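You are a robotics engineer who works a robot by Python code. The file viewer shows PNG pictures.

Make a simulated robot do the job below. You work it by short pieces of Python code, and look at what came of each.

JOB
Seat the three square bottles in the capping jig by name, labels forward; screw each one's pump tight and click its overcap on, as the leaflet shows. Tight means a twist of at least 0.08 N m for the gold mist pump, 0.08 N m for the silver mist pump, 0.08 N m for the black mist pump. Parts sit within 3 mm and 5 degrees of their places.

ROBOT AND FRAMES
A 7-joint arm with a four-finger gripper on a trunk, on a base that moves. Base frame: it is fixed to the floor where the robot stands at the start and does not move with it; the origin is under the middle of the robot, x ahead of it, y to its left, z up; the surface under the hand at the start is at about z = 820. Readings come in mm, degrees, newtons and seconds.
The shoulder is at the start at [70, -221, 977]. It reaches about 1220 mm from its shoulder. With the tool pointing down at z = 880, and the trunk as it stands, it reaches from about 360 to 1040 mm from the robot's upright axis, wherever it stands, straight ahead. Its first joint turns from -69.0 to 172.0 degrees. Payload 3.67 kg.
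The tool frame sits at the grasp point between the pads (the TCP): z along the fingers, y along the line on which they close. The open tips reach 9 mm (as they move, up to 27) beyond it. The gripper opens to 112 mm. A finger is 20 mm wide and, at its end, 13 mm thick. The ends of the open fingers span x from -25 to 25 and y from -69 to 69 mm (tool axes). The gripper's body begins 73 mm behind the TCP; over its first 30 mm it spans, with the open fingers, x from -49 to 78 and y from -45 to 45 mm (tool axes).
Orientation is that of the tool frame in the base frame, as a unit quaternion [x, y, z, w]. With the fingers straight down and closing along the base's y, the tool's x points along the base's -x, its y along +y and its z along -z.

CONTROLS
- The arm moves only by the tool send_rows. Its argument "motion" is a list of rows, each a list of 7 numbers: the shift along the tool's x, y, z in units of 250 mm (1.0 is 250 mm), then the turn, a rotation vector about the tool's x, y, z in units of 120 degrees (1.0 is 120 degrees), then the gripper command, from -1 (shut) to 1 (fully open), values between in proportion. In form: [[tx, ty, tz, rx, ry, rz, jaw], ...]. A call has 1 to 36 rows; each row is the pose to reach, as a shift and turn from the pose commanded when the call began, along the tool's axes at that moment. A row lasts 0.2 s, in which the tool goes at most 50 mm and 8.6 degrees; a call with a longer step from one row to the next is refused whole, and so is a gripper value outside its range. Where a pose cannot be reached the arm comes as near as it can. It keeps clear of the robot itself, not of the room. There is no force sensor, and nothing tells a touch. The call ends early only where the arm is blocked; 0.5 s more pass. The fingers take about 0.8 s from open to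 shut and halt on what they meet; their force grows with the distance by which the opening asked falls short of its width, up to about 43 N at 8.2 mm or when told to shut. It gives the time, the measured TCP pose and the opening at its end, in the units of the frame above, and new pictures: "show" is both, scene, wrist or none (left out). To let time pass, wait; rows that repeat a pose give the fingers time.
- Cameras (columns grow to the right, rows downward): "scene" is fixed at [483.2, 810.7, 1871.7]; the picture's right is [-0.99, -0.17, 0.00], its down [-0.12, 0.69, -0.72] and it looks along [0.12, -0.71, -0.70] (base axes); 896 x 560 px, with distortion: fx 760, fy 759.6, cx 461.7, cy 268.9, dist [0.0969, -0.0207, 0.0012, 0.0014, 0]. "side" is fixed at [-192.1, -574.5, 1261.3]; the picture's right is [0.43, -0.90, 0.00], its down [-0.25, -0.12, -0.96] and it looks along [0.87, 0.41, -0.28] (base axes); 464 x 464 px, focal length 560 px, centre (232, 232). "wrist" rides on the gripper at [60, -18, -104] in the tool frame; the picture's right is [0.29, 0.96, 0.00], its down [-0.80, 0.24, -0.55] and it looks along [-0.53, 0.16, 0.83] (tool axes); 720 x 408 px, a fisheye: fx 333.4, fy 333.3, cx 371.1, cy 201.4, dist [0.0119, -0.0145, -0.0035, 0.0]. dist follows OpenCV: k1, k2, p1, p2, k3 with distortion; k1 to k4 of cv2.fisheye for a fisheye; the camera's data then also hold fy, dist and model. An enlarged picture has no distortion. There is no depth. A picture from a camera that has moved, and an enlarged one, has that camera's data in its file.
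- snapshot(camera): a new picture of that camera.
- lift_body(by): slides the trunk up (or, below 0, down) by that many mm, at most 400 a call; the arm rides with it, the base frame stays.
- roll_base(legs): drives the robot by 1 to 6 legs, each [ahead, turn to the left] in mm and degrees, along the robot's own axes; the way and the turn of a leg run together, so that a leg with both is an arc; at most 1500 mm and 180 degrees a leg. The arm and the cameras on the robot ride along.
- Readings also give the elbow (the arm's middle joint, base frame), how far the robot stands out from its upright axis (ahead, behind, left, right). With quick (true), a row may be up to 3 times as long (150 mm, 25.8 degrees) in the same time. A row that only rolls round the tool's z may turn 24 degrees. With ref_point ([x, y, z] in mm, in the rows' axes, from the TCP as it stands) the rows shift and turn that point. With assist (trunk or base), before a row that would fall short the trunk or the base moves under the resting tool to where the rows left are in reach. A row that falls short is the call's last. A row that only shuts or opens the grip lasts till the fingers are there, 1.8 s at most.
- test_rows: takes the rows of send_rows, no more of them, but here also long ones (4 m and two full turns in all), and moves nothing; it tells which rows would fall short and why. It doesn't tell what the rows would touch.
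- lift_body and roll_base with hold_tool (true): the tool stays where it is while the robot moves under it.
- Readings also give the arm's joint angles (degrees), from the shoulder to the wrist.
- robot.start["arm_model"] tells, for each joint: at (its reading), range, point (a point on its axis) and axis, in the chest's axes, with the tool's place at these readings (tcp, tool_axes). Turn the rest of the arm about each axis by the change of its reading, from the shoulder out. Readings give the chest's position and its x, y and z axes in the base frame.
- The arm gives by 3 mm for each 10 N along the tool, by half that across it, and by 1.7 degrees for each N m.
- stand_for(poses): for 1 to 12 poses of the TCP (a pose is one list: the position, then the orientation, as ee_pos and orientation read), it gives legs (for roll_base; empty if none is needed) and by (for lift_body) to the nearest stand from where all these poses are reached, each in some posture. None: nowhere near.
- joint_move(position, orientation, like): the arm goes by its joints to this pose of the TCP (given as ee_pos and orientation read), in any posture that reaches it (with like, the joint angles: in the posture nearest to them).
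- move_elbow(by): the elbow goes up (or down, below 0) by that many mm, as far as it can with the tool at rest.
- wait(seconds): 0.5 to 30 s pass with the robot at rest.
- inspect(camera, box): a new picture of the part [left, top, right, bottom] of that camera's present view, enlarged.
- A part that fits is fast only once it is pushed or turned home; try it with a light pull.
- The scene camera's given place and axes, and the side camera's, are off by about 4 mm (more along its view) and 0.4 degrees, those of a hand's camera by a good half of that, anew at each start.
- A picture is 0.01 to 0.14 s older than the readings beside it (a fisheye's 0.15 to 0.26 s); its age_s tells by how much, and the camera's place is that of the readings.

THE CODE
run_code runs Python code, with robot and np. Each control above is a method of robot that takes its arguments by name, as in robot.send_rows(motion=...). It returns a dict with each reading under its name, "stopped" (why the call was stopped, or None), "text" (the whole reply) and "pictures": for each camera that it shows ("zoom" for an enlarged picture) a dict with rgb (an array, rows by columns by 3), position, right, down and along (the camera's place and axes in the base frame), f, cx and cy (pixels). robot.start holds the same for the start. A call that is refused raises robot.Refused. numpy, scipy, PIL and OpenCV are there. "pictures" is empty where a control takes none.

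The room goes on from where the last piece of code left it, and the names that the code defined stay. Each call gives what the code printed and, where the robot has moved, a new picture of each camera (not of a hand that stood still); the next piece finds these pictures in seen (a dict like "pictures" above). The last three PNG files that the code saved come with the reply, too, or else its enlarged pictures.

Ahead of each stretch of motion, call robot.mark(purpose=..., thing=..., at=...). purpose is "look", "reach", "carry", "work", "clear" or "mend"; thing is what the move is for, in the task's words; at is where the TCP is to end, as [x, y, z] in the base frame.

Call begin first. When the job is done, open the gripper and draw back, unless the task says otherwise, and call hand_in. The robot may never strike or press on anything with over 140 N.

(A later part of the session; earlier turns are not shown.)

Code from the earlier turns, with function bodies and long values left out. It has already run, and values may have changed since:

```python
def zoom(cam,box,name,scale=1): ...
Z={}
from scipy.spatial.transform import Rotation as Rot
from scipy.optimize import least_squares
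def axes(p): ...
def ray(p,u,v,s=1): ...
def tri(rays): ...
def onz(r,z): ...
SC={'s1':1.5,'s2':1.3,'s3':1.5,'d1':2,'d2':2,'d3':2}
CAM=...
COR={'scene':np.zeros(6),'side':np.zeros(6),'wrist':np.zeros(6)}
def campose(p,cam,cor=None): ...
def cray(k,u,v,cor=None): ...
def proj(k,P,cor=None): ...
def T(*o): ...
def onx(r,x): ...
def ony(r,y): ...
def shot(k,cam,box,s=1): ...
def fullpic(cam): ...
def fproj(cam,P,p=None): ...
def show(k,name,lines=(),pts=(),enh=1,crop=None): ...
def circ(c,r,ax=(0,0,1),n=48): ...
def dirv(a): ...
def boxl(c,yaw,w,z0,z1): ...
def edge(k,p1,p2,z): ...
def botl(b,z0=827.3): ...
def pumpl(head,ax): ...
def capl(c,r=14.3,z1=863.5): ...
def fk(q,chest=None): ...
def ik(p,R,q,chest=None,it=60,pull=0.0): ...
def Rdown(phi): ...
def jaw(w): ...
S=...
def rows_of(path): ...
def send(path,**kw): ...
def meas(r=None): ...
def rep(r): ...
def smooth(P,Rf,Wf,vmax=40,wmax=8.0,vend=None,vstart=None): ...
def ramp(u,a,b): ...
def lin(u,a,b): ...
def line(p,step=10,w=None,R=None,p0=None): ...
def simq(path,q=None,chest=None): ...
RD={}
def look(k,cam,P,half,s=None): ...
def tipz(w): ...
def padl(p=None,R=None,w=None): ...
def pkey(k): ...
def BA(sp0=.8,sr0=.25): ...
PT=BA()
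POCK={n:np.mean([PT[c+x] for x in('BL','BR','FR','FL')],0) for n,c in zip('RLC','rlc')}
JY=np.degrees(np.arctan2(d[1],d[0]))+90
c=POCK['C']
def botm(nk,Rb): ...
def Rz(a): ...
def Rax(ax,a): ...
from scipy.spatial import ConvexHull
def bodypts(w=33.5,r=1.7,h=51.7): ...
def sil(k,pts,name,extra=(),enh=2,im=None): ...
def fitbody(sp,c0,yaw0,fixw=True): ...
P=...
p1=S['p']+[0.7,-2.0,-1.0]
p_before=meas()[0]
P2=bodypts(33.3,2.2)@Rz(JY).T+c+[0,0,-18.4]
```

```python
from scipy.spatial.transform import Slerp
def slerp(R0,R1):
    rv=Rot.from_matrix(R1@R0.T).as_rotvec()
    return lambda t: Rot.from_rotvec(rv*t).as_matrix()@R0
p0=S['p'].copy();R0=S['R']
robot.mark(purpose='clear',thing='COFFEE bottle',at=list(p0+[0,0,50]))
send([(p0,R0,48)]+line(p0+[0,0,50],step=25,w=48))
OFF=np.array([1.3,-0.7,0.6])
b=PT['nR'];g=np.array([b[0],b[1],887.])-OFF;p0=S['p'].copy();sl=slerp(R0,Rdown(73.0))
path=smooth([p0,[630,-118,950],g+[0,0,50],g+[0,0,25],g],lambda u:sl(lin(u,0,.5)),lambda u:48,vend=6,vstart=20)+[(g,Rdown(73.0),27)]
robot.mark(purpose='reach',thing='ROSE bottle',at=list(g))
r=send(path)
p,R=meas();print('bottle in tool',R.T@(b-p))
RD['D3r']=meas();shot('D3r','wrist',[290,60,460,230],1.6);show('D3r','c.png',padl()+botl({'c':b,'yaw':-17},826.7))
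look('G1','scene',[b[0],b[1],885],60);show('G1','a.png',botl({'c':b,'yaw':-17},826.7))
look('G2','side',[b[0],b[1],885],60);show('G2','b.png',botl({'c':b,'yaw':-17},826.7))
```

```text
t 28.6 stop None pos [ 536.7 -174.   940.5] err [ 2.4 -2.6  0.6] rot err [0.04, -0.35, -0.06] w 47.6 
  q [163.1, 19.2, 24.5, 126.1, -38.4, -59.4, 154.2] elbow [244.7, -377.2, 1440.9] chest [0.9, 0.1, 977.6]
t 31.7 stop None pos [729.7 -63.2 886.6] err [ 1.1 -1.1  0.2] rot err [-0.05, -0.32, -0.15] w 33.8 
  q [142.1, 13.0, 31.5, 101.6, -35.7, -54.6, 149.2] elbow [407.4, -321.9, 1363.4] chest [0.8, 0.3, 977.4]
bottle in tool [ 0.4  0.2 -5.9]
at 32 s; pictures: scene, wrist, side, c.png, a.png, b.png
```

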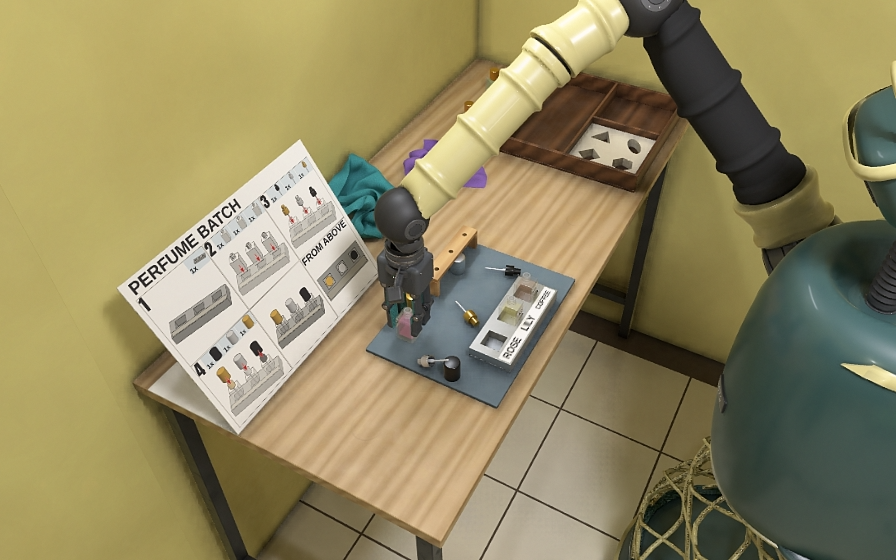

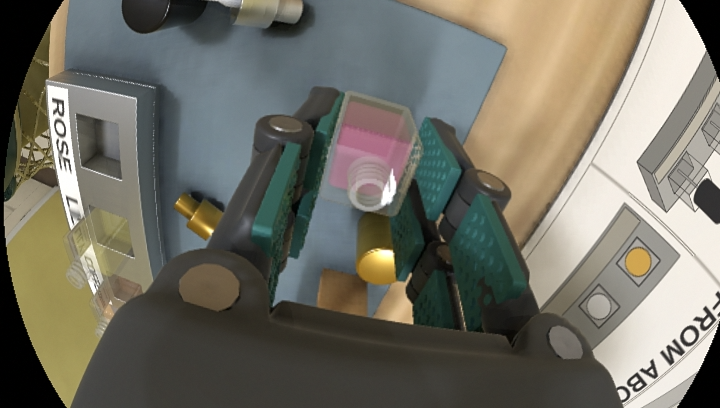

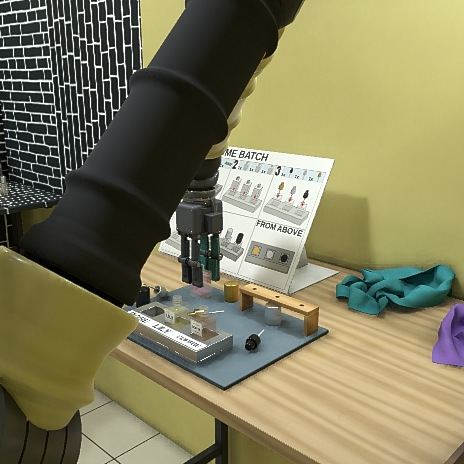

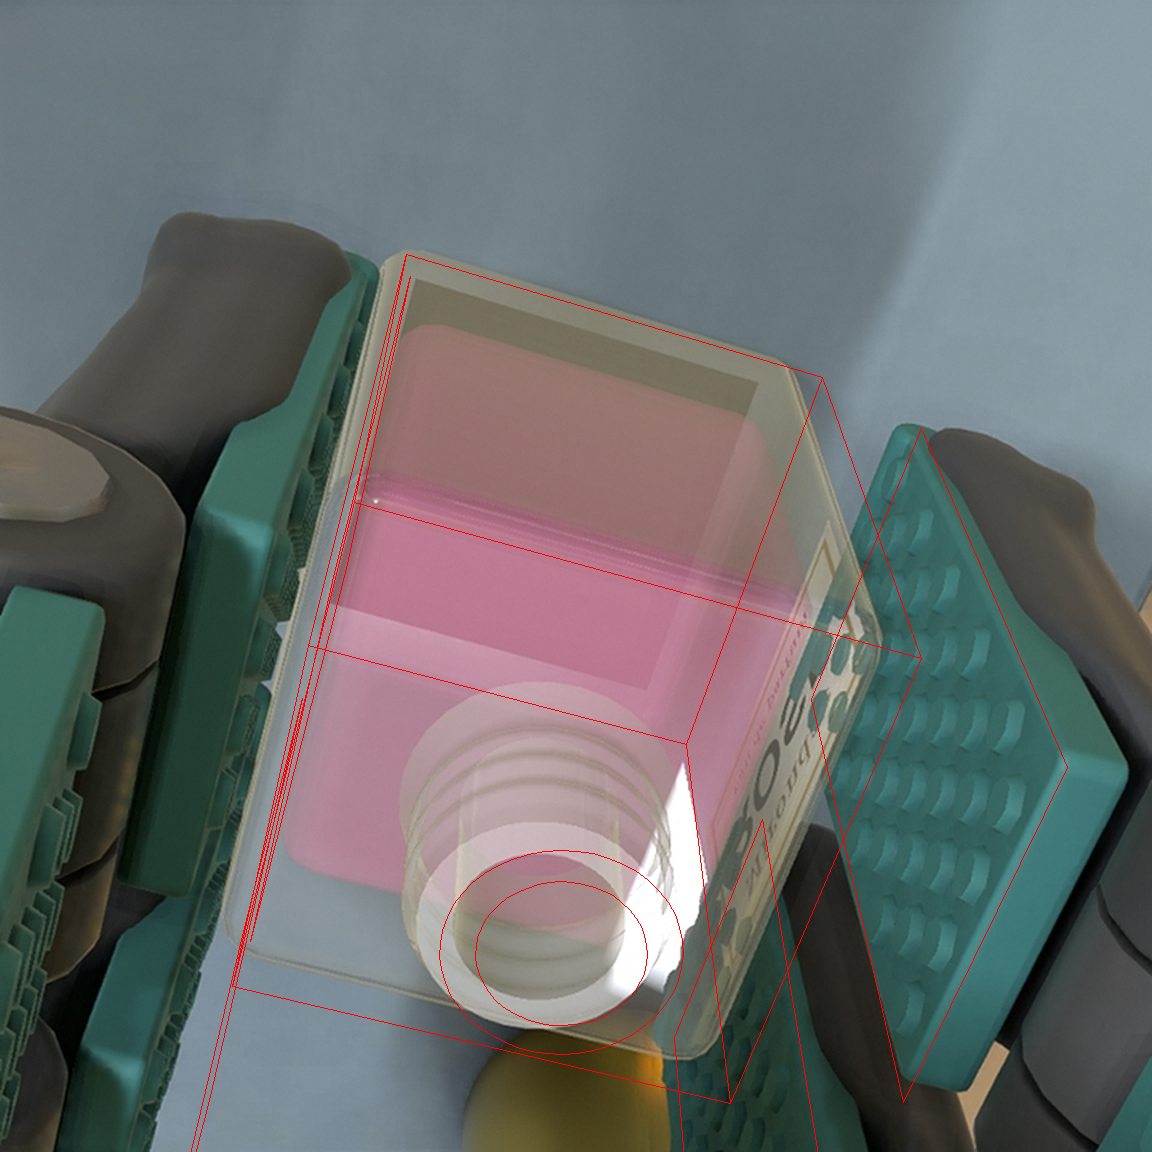

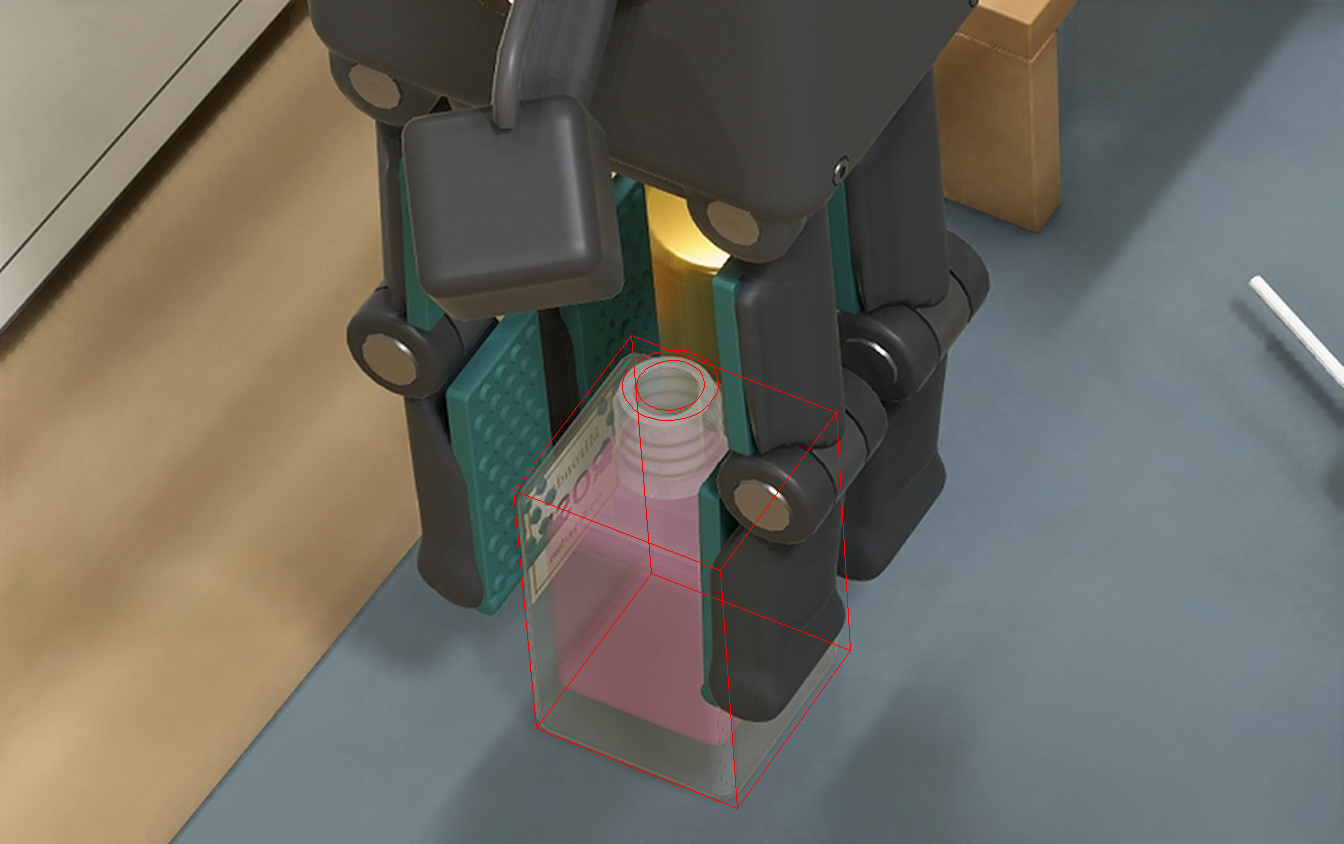

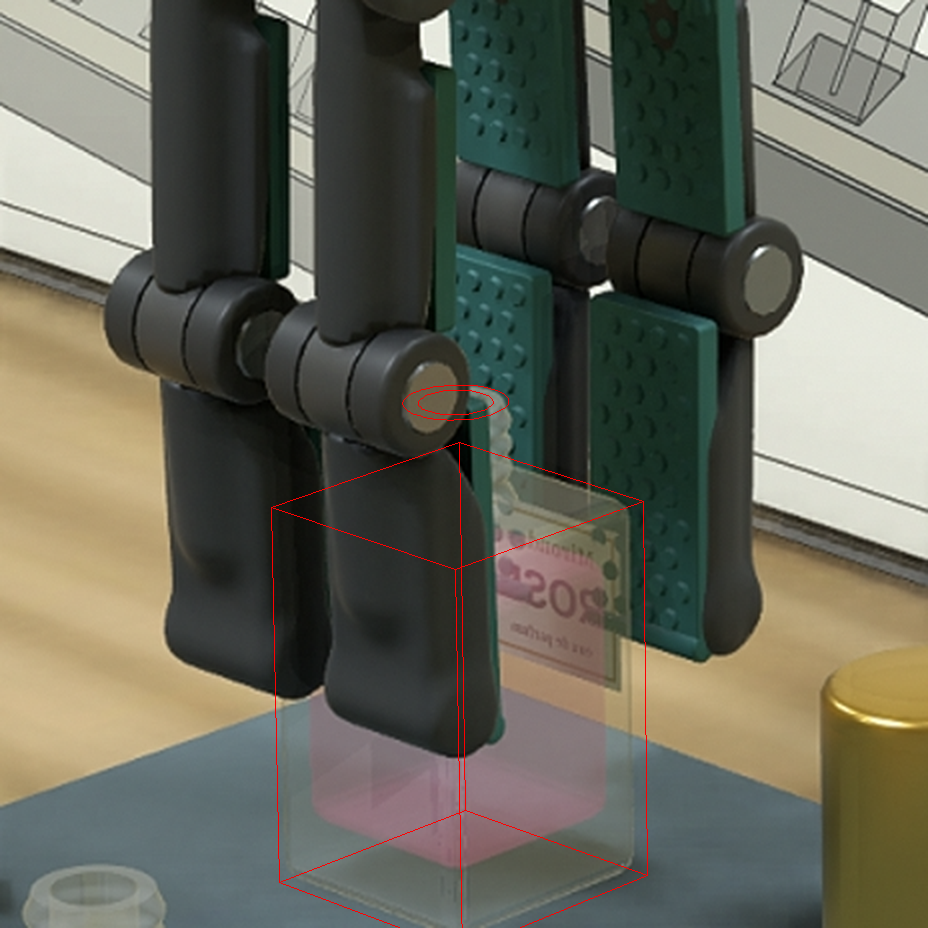

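```python
OFF=np.array([1.8,-0.6,0.6])
p0=S['p'].copy();c=POCK['R'];R1=Rdown(JY+90);hov=np.array([c[0],c[1],916.5])-R1@[1.6,0,0]-OFF
path=smooth([p0,p0+[0,0,22],[680,-58,932],[625,-54,934],hov+[4,0,12],hov],lambda u:Rdown(73+(JY+90-73)*lin(u,.12,.85)),lambda u:27,vend=6,wmax=8.3)
print(len(path))
robot.mark(purpose='carry',thing='ROSE bottle',at=[c[0],c[1],894])
r=send(path)
look('E1','scene',[c[0],c[1],880],42);look('E2','side',[c[0],c[1],880],48)
P2=bodypts(33.3,2.2)@Rz(JY).T+c+[0,0,4]
sil('E1',[P2],'a.png',enh=2.5);sil('E2',[P2],'b.png',enh=2.5)
```

```text
24
t 37.0 stop None pos [577.6 -51.7 916.8] err [ 2.7 -1.3  0.9] rot err [0.16, -0.03, -0.08] w 33.8 
  q [129.4, 35.3, 64.9, 121.0, -62.5, -74.6, 3.8] elbow [422.0, -493.0, 1246.2] chest [0.5, -1.0, 978.7]
at 37 s; pictures: scene, wrist, side, a.png, b.png
```

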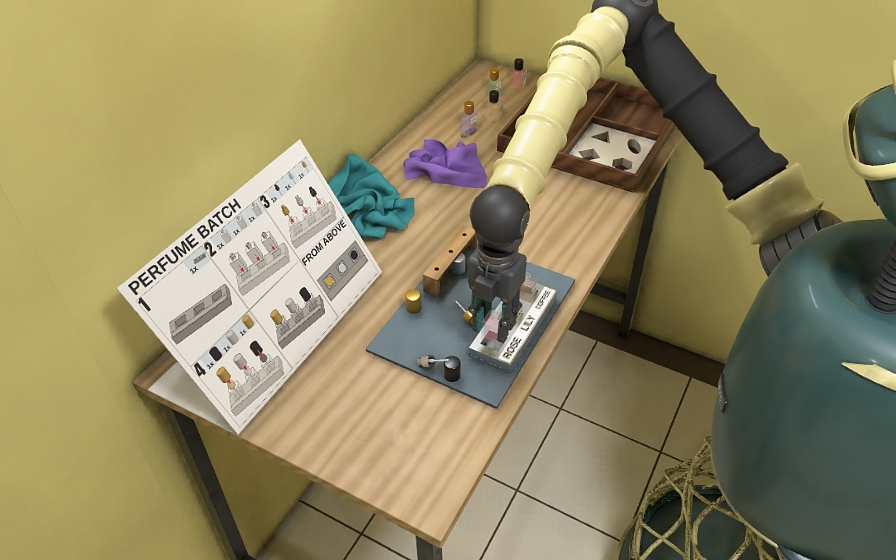

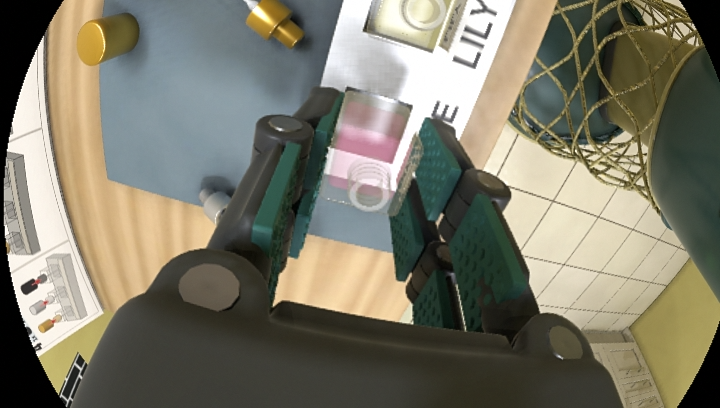

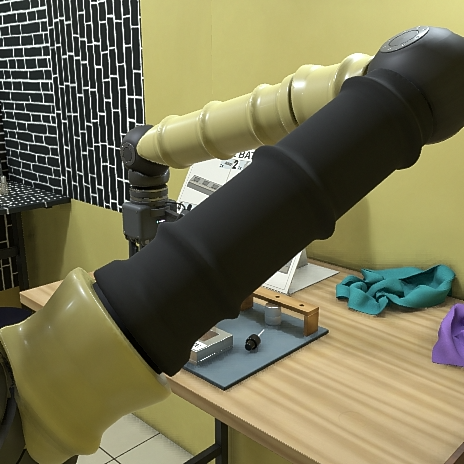

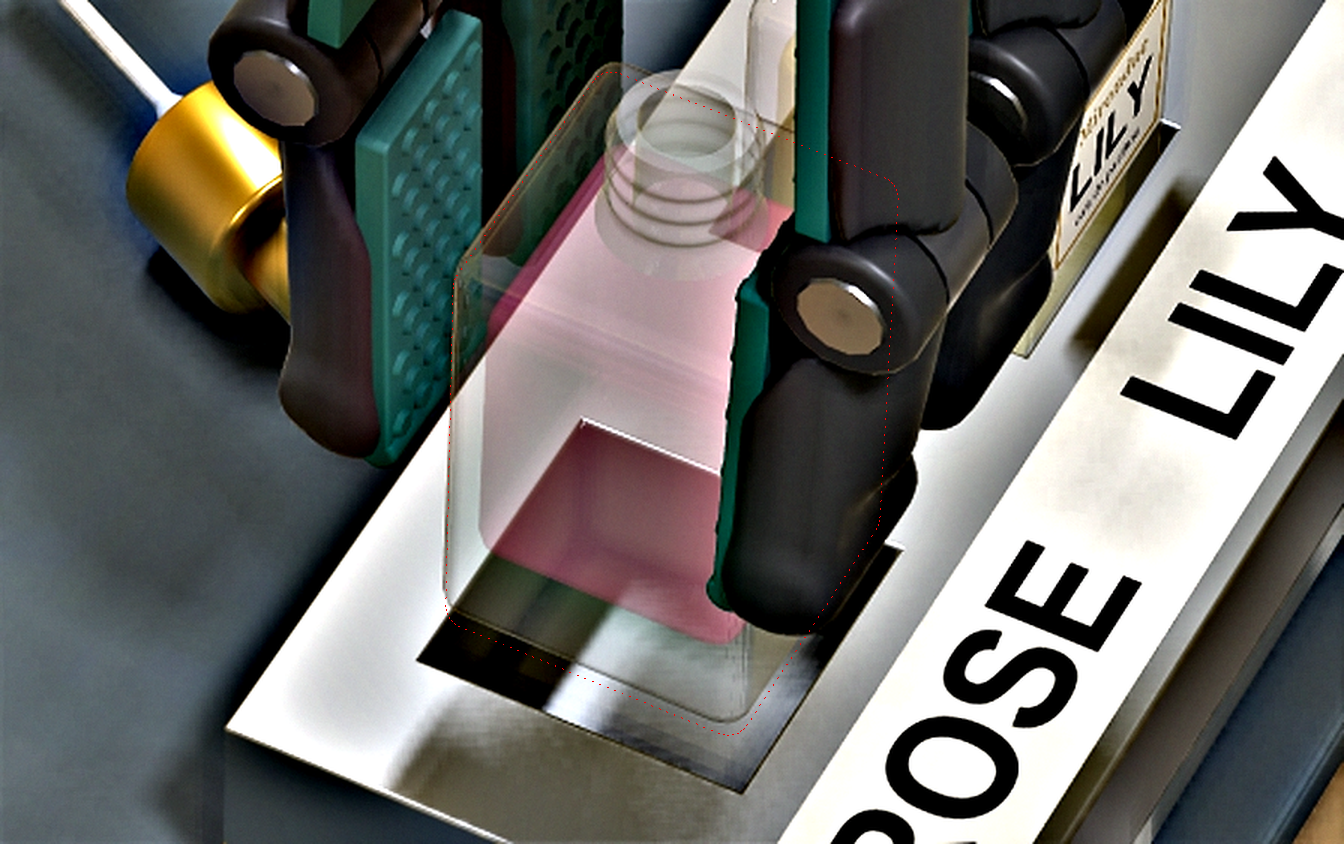

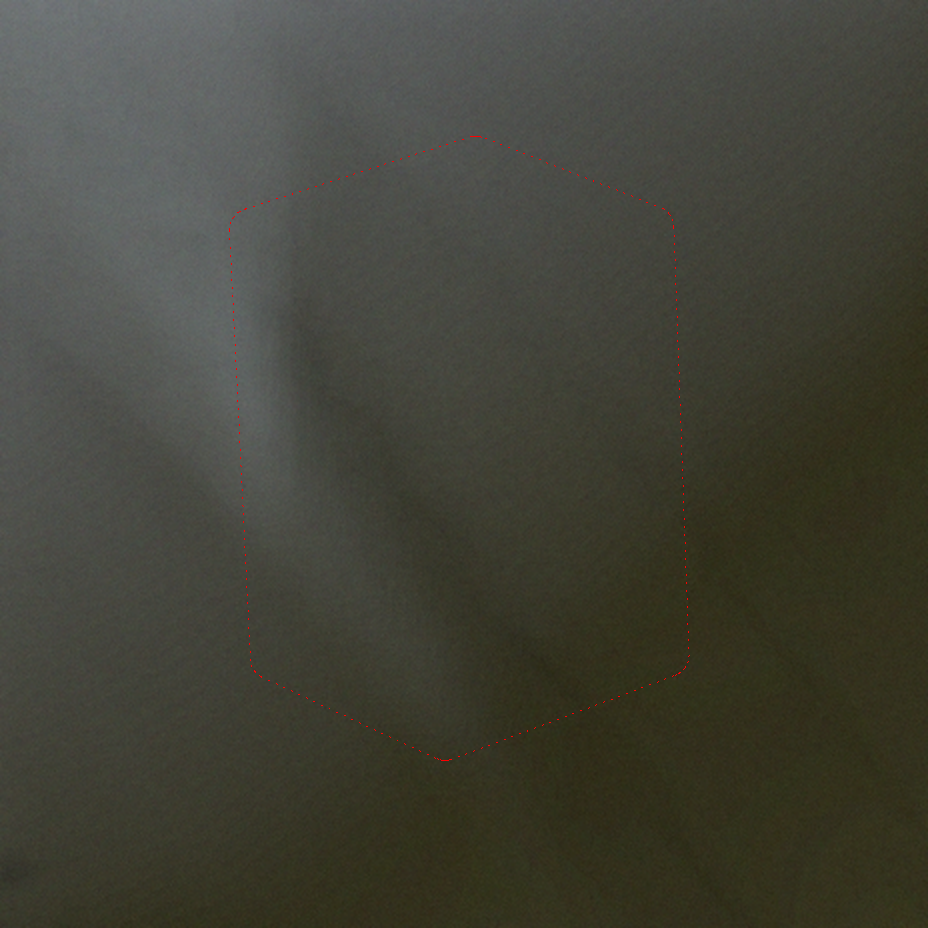

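```python
COR['fix']=np.zeros(6)
RD['H3']=meas();shot('H3','wrist',[280,0,490,230],1.8);show('H3','c.png',pts=[PT[k] for k in['rBL','rBR','rFR','rFL','lBL','lFL','jBL']],enh=1.6)
```

```text
at 37 s; pictures: c.png
```

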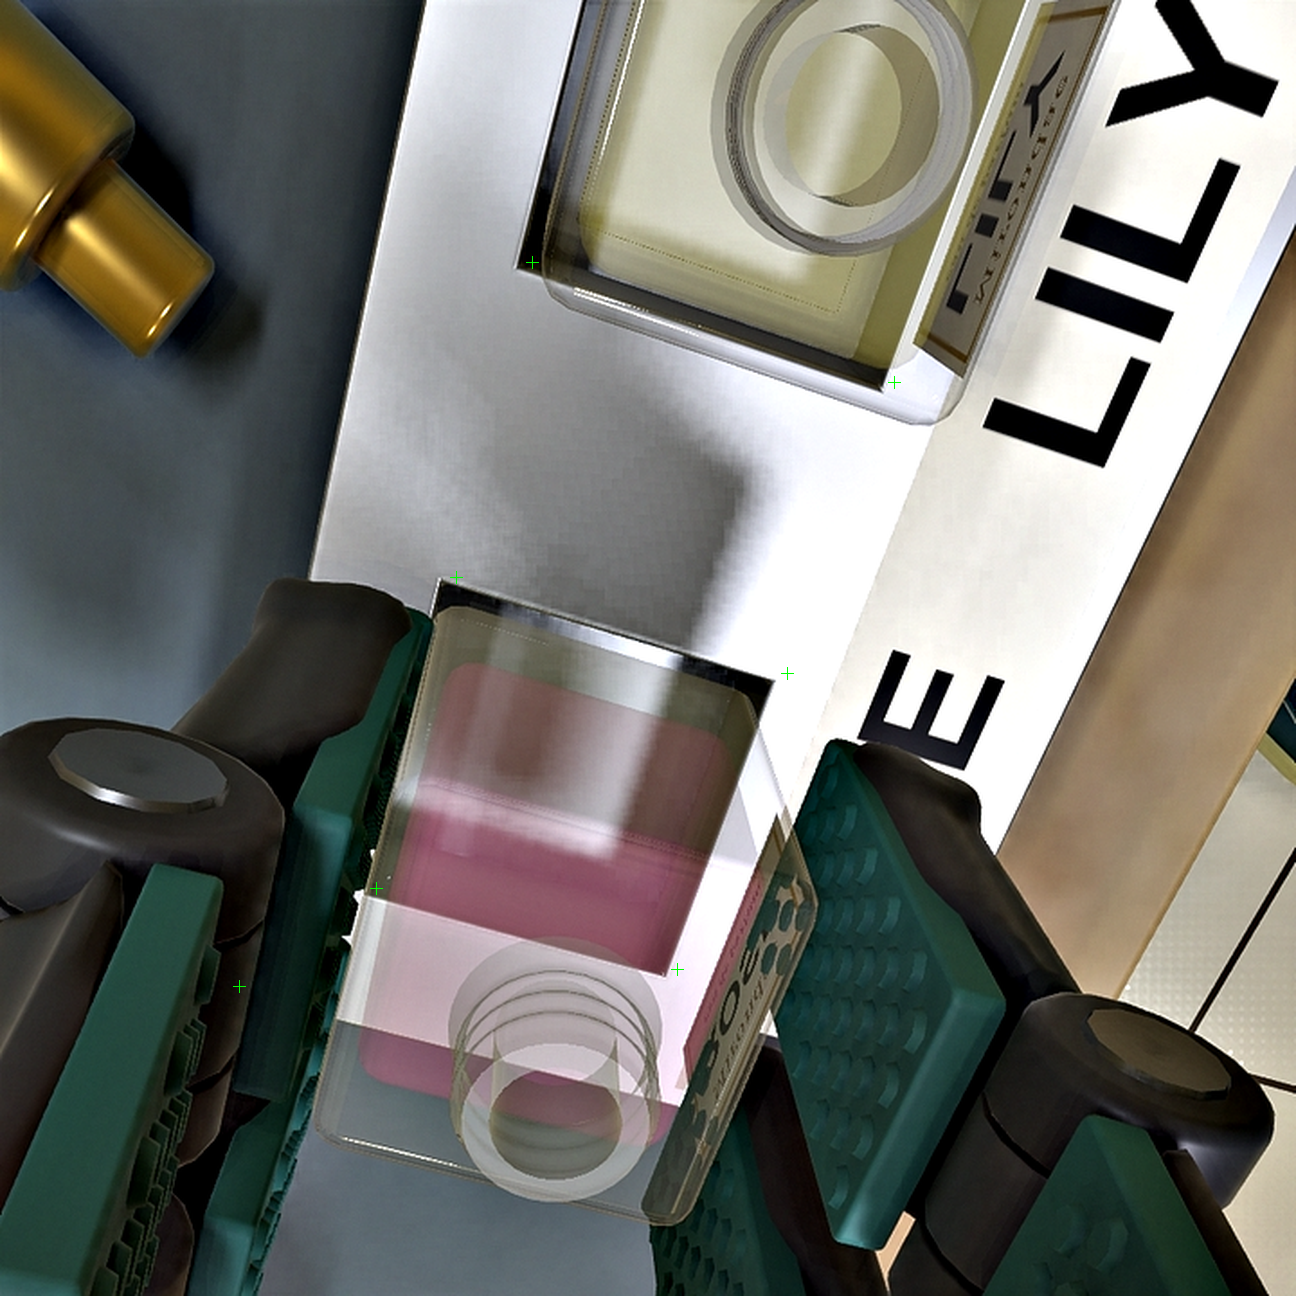

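```python
def pnp(k,pairs,newk=None):
    o0,A0=campose(Z[k],CAM[k]);p=Z[k];s=SC[k];t=RD[k][0]
    def mk(x): Rr=Rot.from_rotvec(np.radians(x[3:])).as_matrix();return t+x[:3]+Rr@(o0-t),A0@Rr.T
    def res(x):
        o,A=mk(x);r=[]
        for X,(u,v) in pairs:
            q=A@(X-o);r+=[(q[0]/q[2]-(u/s-p['cx'])/p['f'])*q[2]/.15,(q[1]/q[2]-(v/s-p['cy'])/p['f'])*q[2]/.15]
        return np.r_[r,x/[1.5,1.5,1.5,.3,.3,.3]]
    r=least_squares(res,np.zeros(6));o,A=mk(r.x);print('pnp',np.round(r.x,2).tolist(),'max res',np.abs(r.fun[:-6]).max()*.15)
    nk=newk or k+'f';Z[nk]=dict(p,position=o,right=A[0],down=A[1],along=A[2]);CAM[nk]='fix';SC[nk]=s;return r.x
pnp('H3',[(PT['rBR'],(440,579)),(PT['rFR'],(774,682)),(PT['rFL'],(666,976)),(PT['lBL'],(516,267)),(PT['lFL'],(883,391))])
x,P=fitbody({'E1':[(456,275),(446,585),(470,245),(595,75),(465,622),(600,675),(715,719),(757,703)],'H3f':[(470,607),(600,645),(730,688),(757,722),(812,885),(810,945),(690,1208),(650,1222),(345,1147),(316,1110),(430,628)]},c,JY)
sil('E1',[P],'a.png');sil('H3f',[P],'b.png')
```

```text
pnp [-1.76, -0.27, -1.11, 0.08, -0.16, 0.22] max res 0.3502887190004274
fit [0.43, -1.3, 3.9, 0.34, -0.66, -0.14, 33.33, 2.18] res [ 0.1 -0.2  0.3 -0.   0.3  0.  -0.4  0.3 -0.   0.1 -0.2 -0.3 -0.1  0.6 -0.3 -0.1 -0.2 -0.2  0.3 -0.1  0.2 -0.   0.  -0. ]
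at 37 s; pictures: a.png, b.png
```

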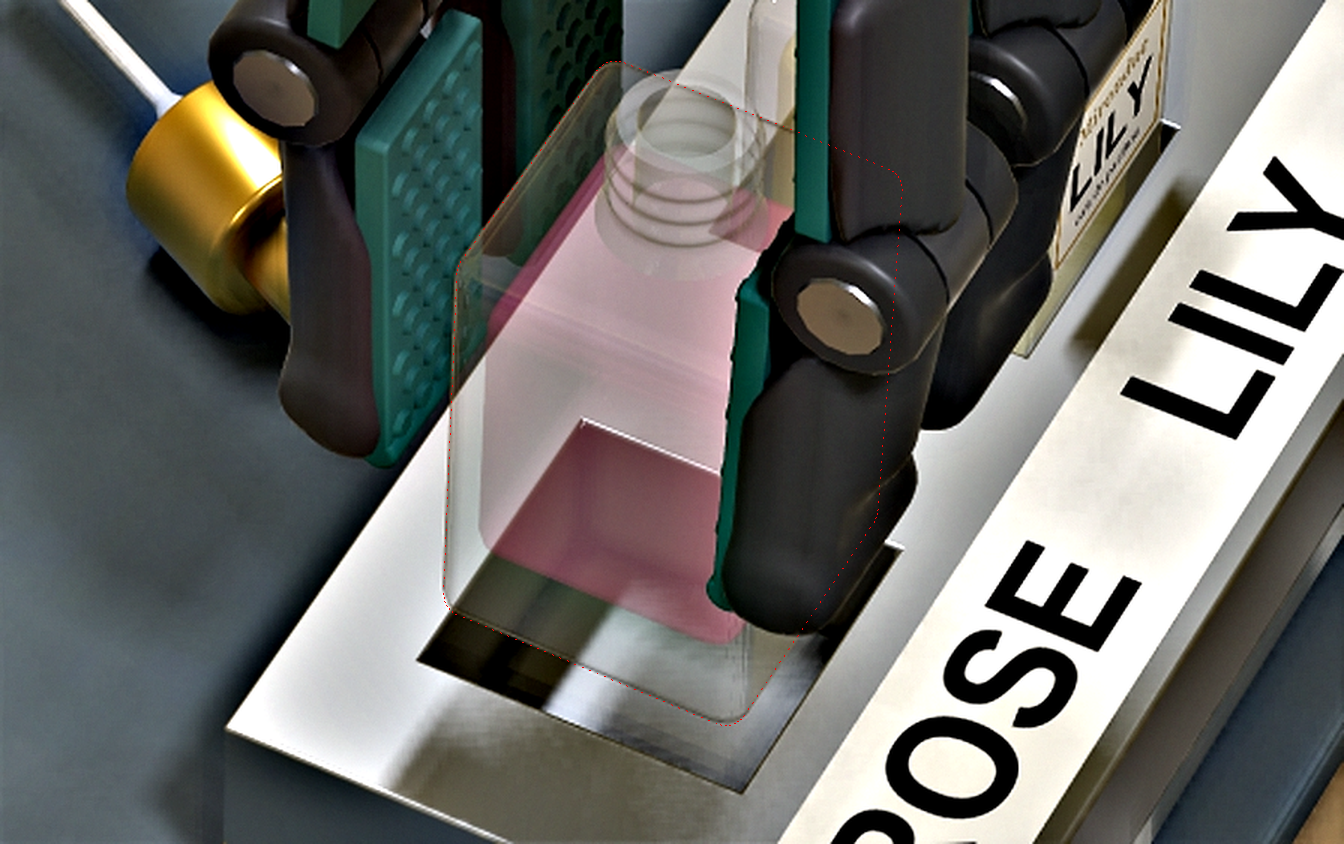

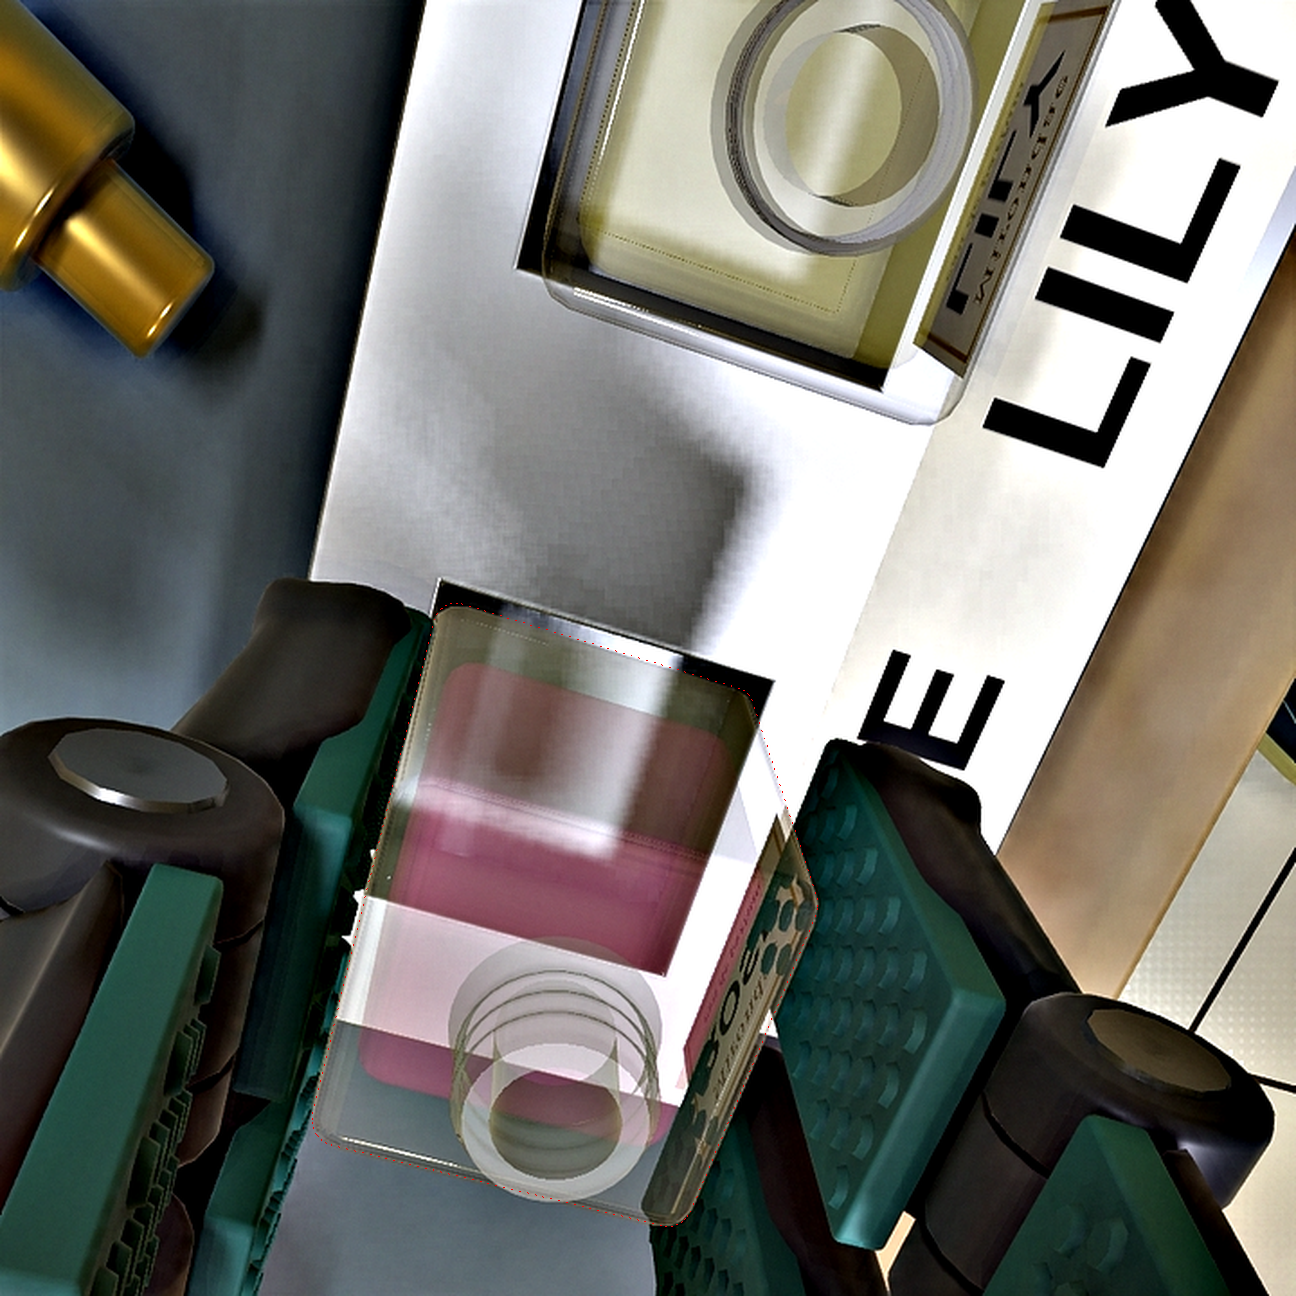

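```python
p_before=meas()[0];p1=S['p']+[-0.5,1.0,-1.0]
r=send([(p1,S['R'],S['w']),(p1+[0,0,-2],S['R'],S['w']),(p1+[0,0,-4],S['R'],S['w']),(p1+[0,0,-6.5],S['R'],S['w'])])
print('moved',meas()[0]-p_before)
look('E1','scene',[c[0],c[1],880],42)
P2=bodypts(33.3,2.2)@Rz(JY).T+c+[0,0,-3.6]
sil('E1',[P2],'a.png',extra=[circ(c+[0,0,62.4],6.8)],enh=2.5)
```

```text
t 38.4 stop None pos [575.1 -50.8 908.5] err [ 0.7 -1.4  0.1] rot err [0.16, -0.03, -0.08] w 33.8 
  q [129.2, 35.0, 64.4, 121.4, -63.1, -73.8, 4.2] elbow [424.9, -491.9, 1246.0] chest [0.6, -1.0, 978.6]
moved [-2.5  0.9 -8.3]
at 38 s; pictures: scene, wrist, side, a.png
```

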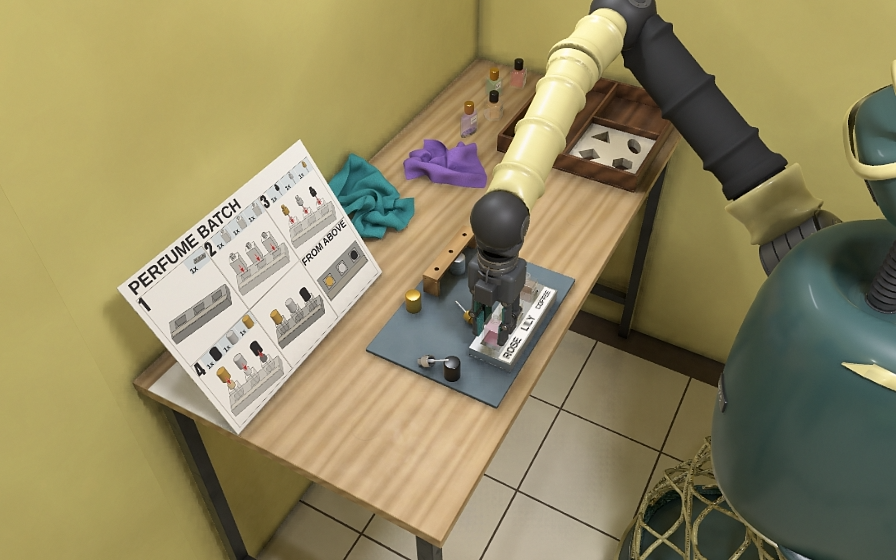

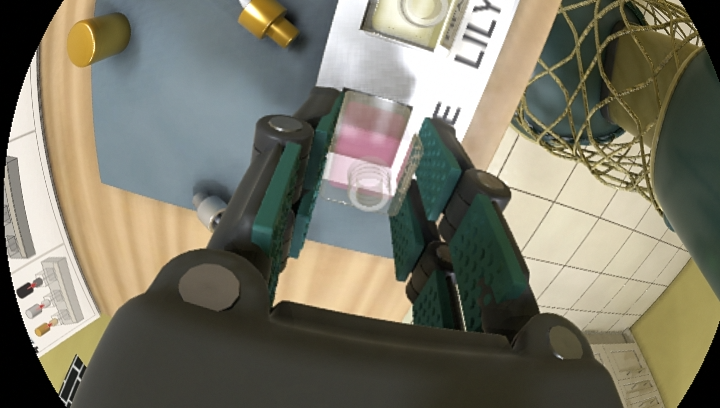

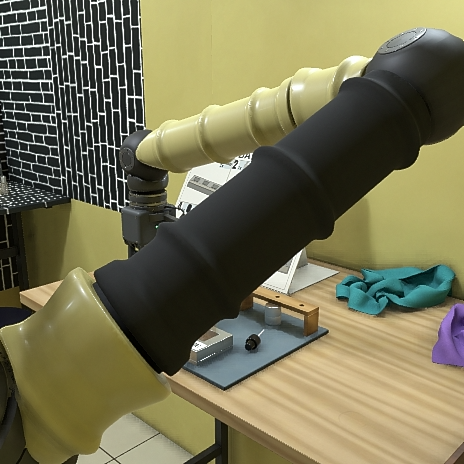

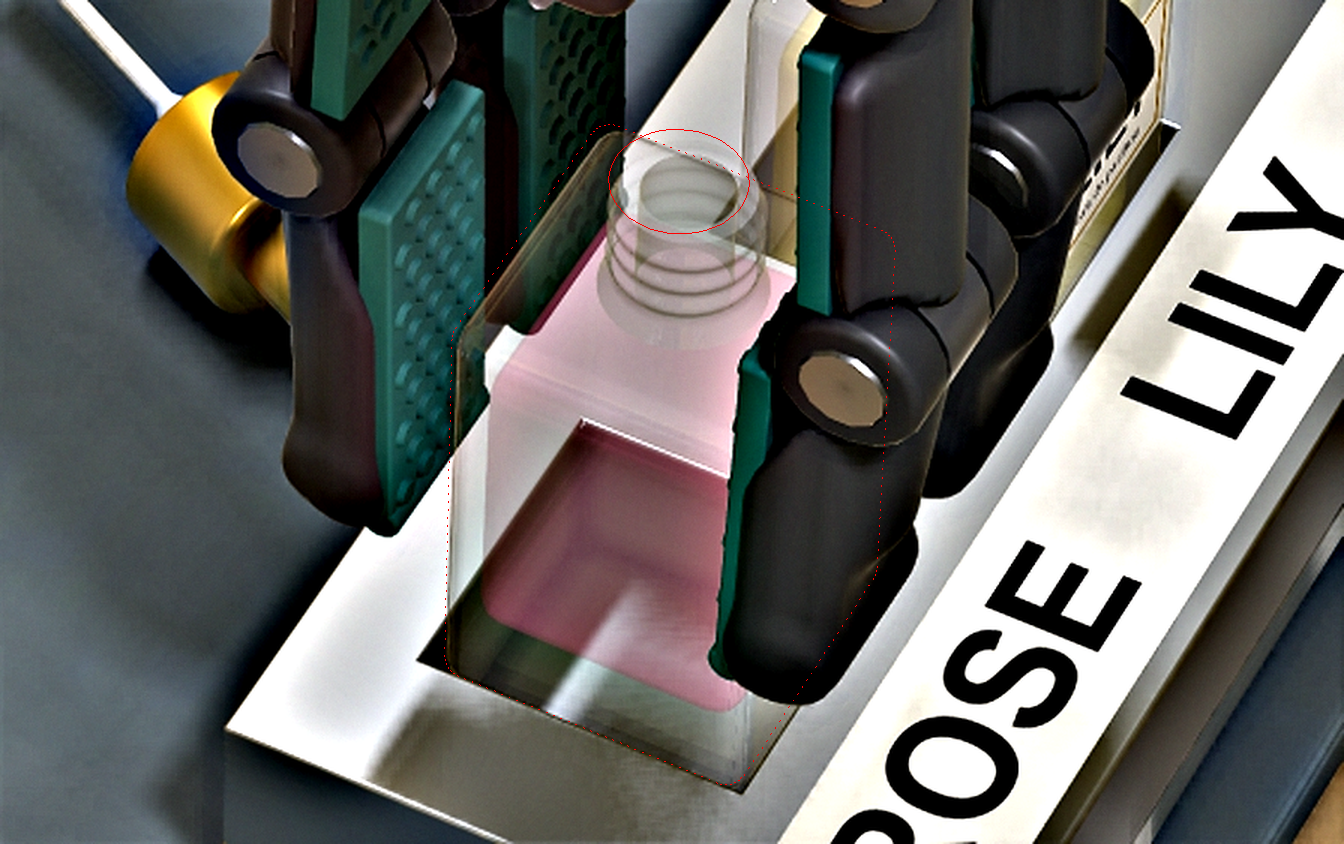

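```python
p_before=meas()[0]
r=send(line(S['p']+[0.3,0,-15.3],step=4))
print('moved',meas()[0]-p_before)
look('E1','scene',[c[0],c[1],875],42)
P2=bodypts(33.3,2.2)@Rz(JY).T+c+[0,0,-18.4]
sil('E1',[P2],'a.png',extra=[circ(c+[0,0,47.6],6.8)],enh=2)
```

```text
t 39.4 stop None pos [575.8 -50.7 894.8] err [ 1.1 -1.3  1.7] rot err [-0.09, -0.07, -0.01] w 33.8 
  q [128.6, 34.7, 63.4, 121.8, -64.1, -72.6, 4.6] elbow [431.7, -489.9, 1244.9] chest [0.5, -1.2, 978.8]
moved [  0.7   0.1 -13.7]
at 39 s; pictures: scene, wrist, side, a.png
```

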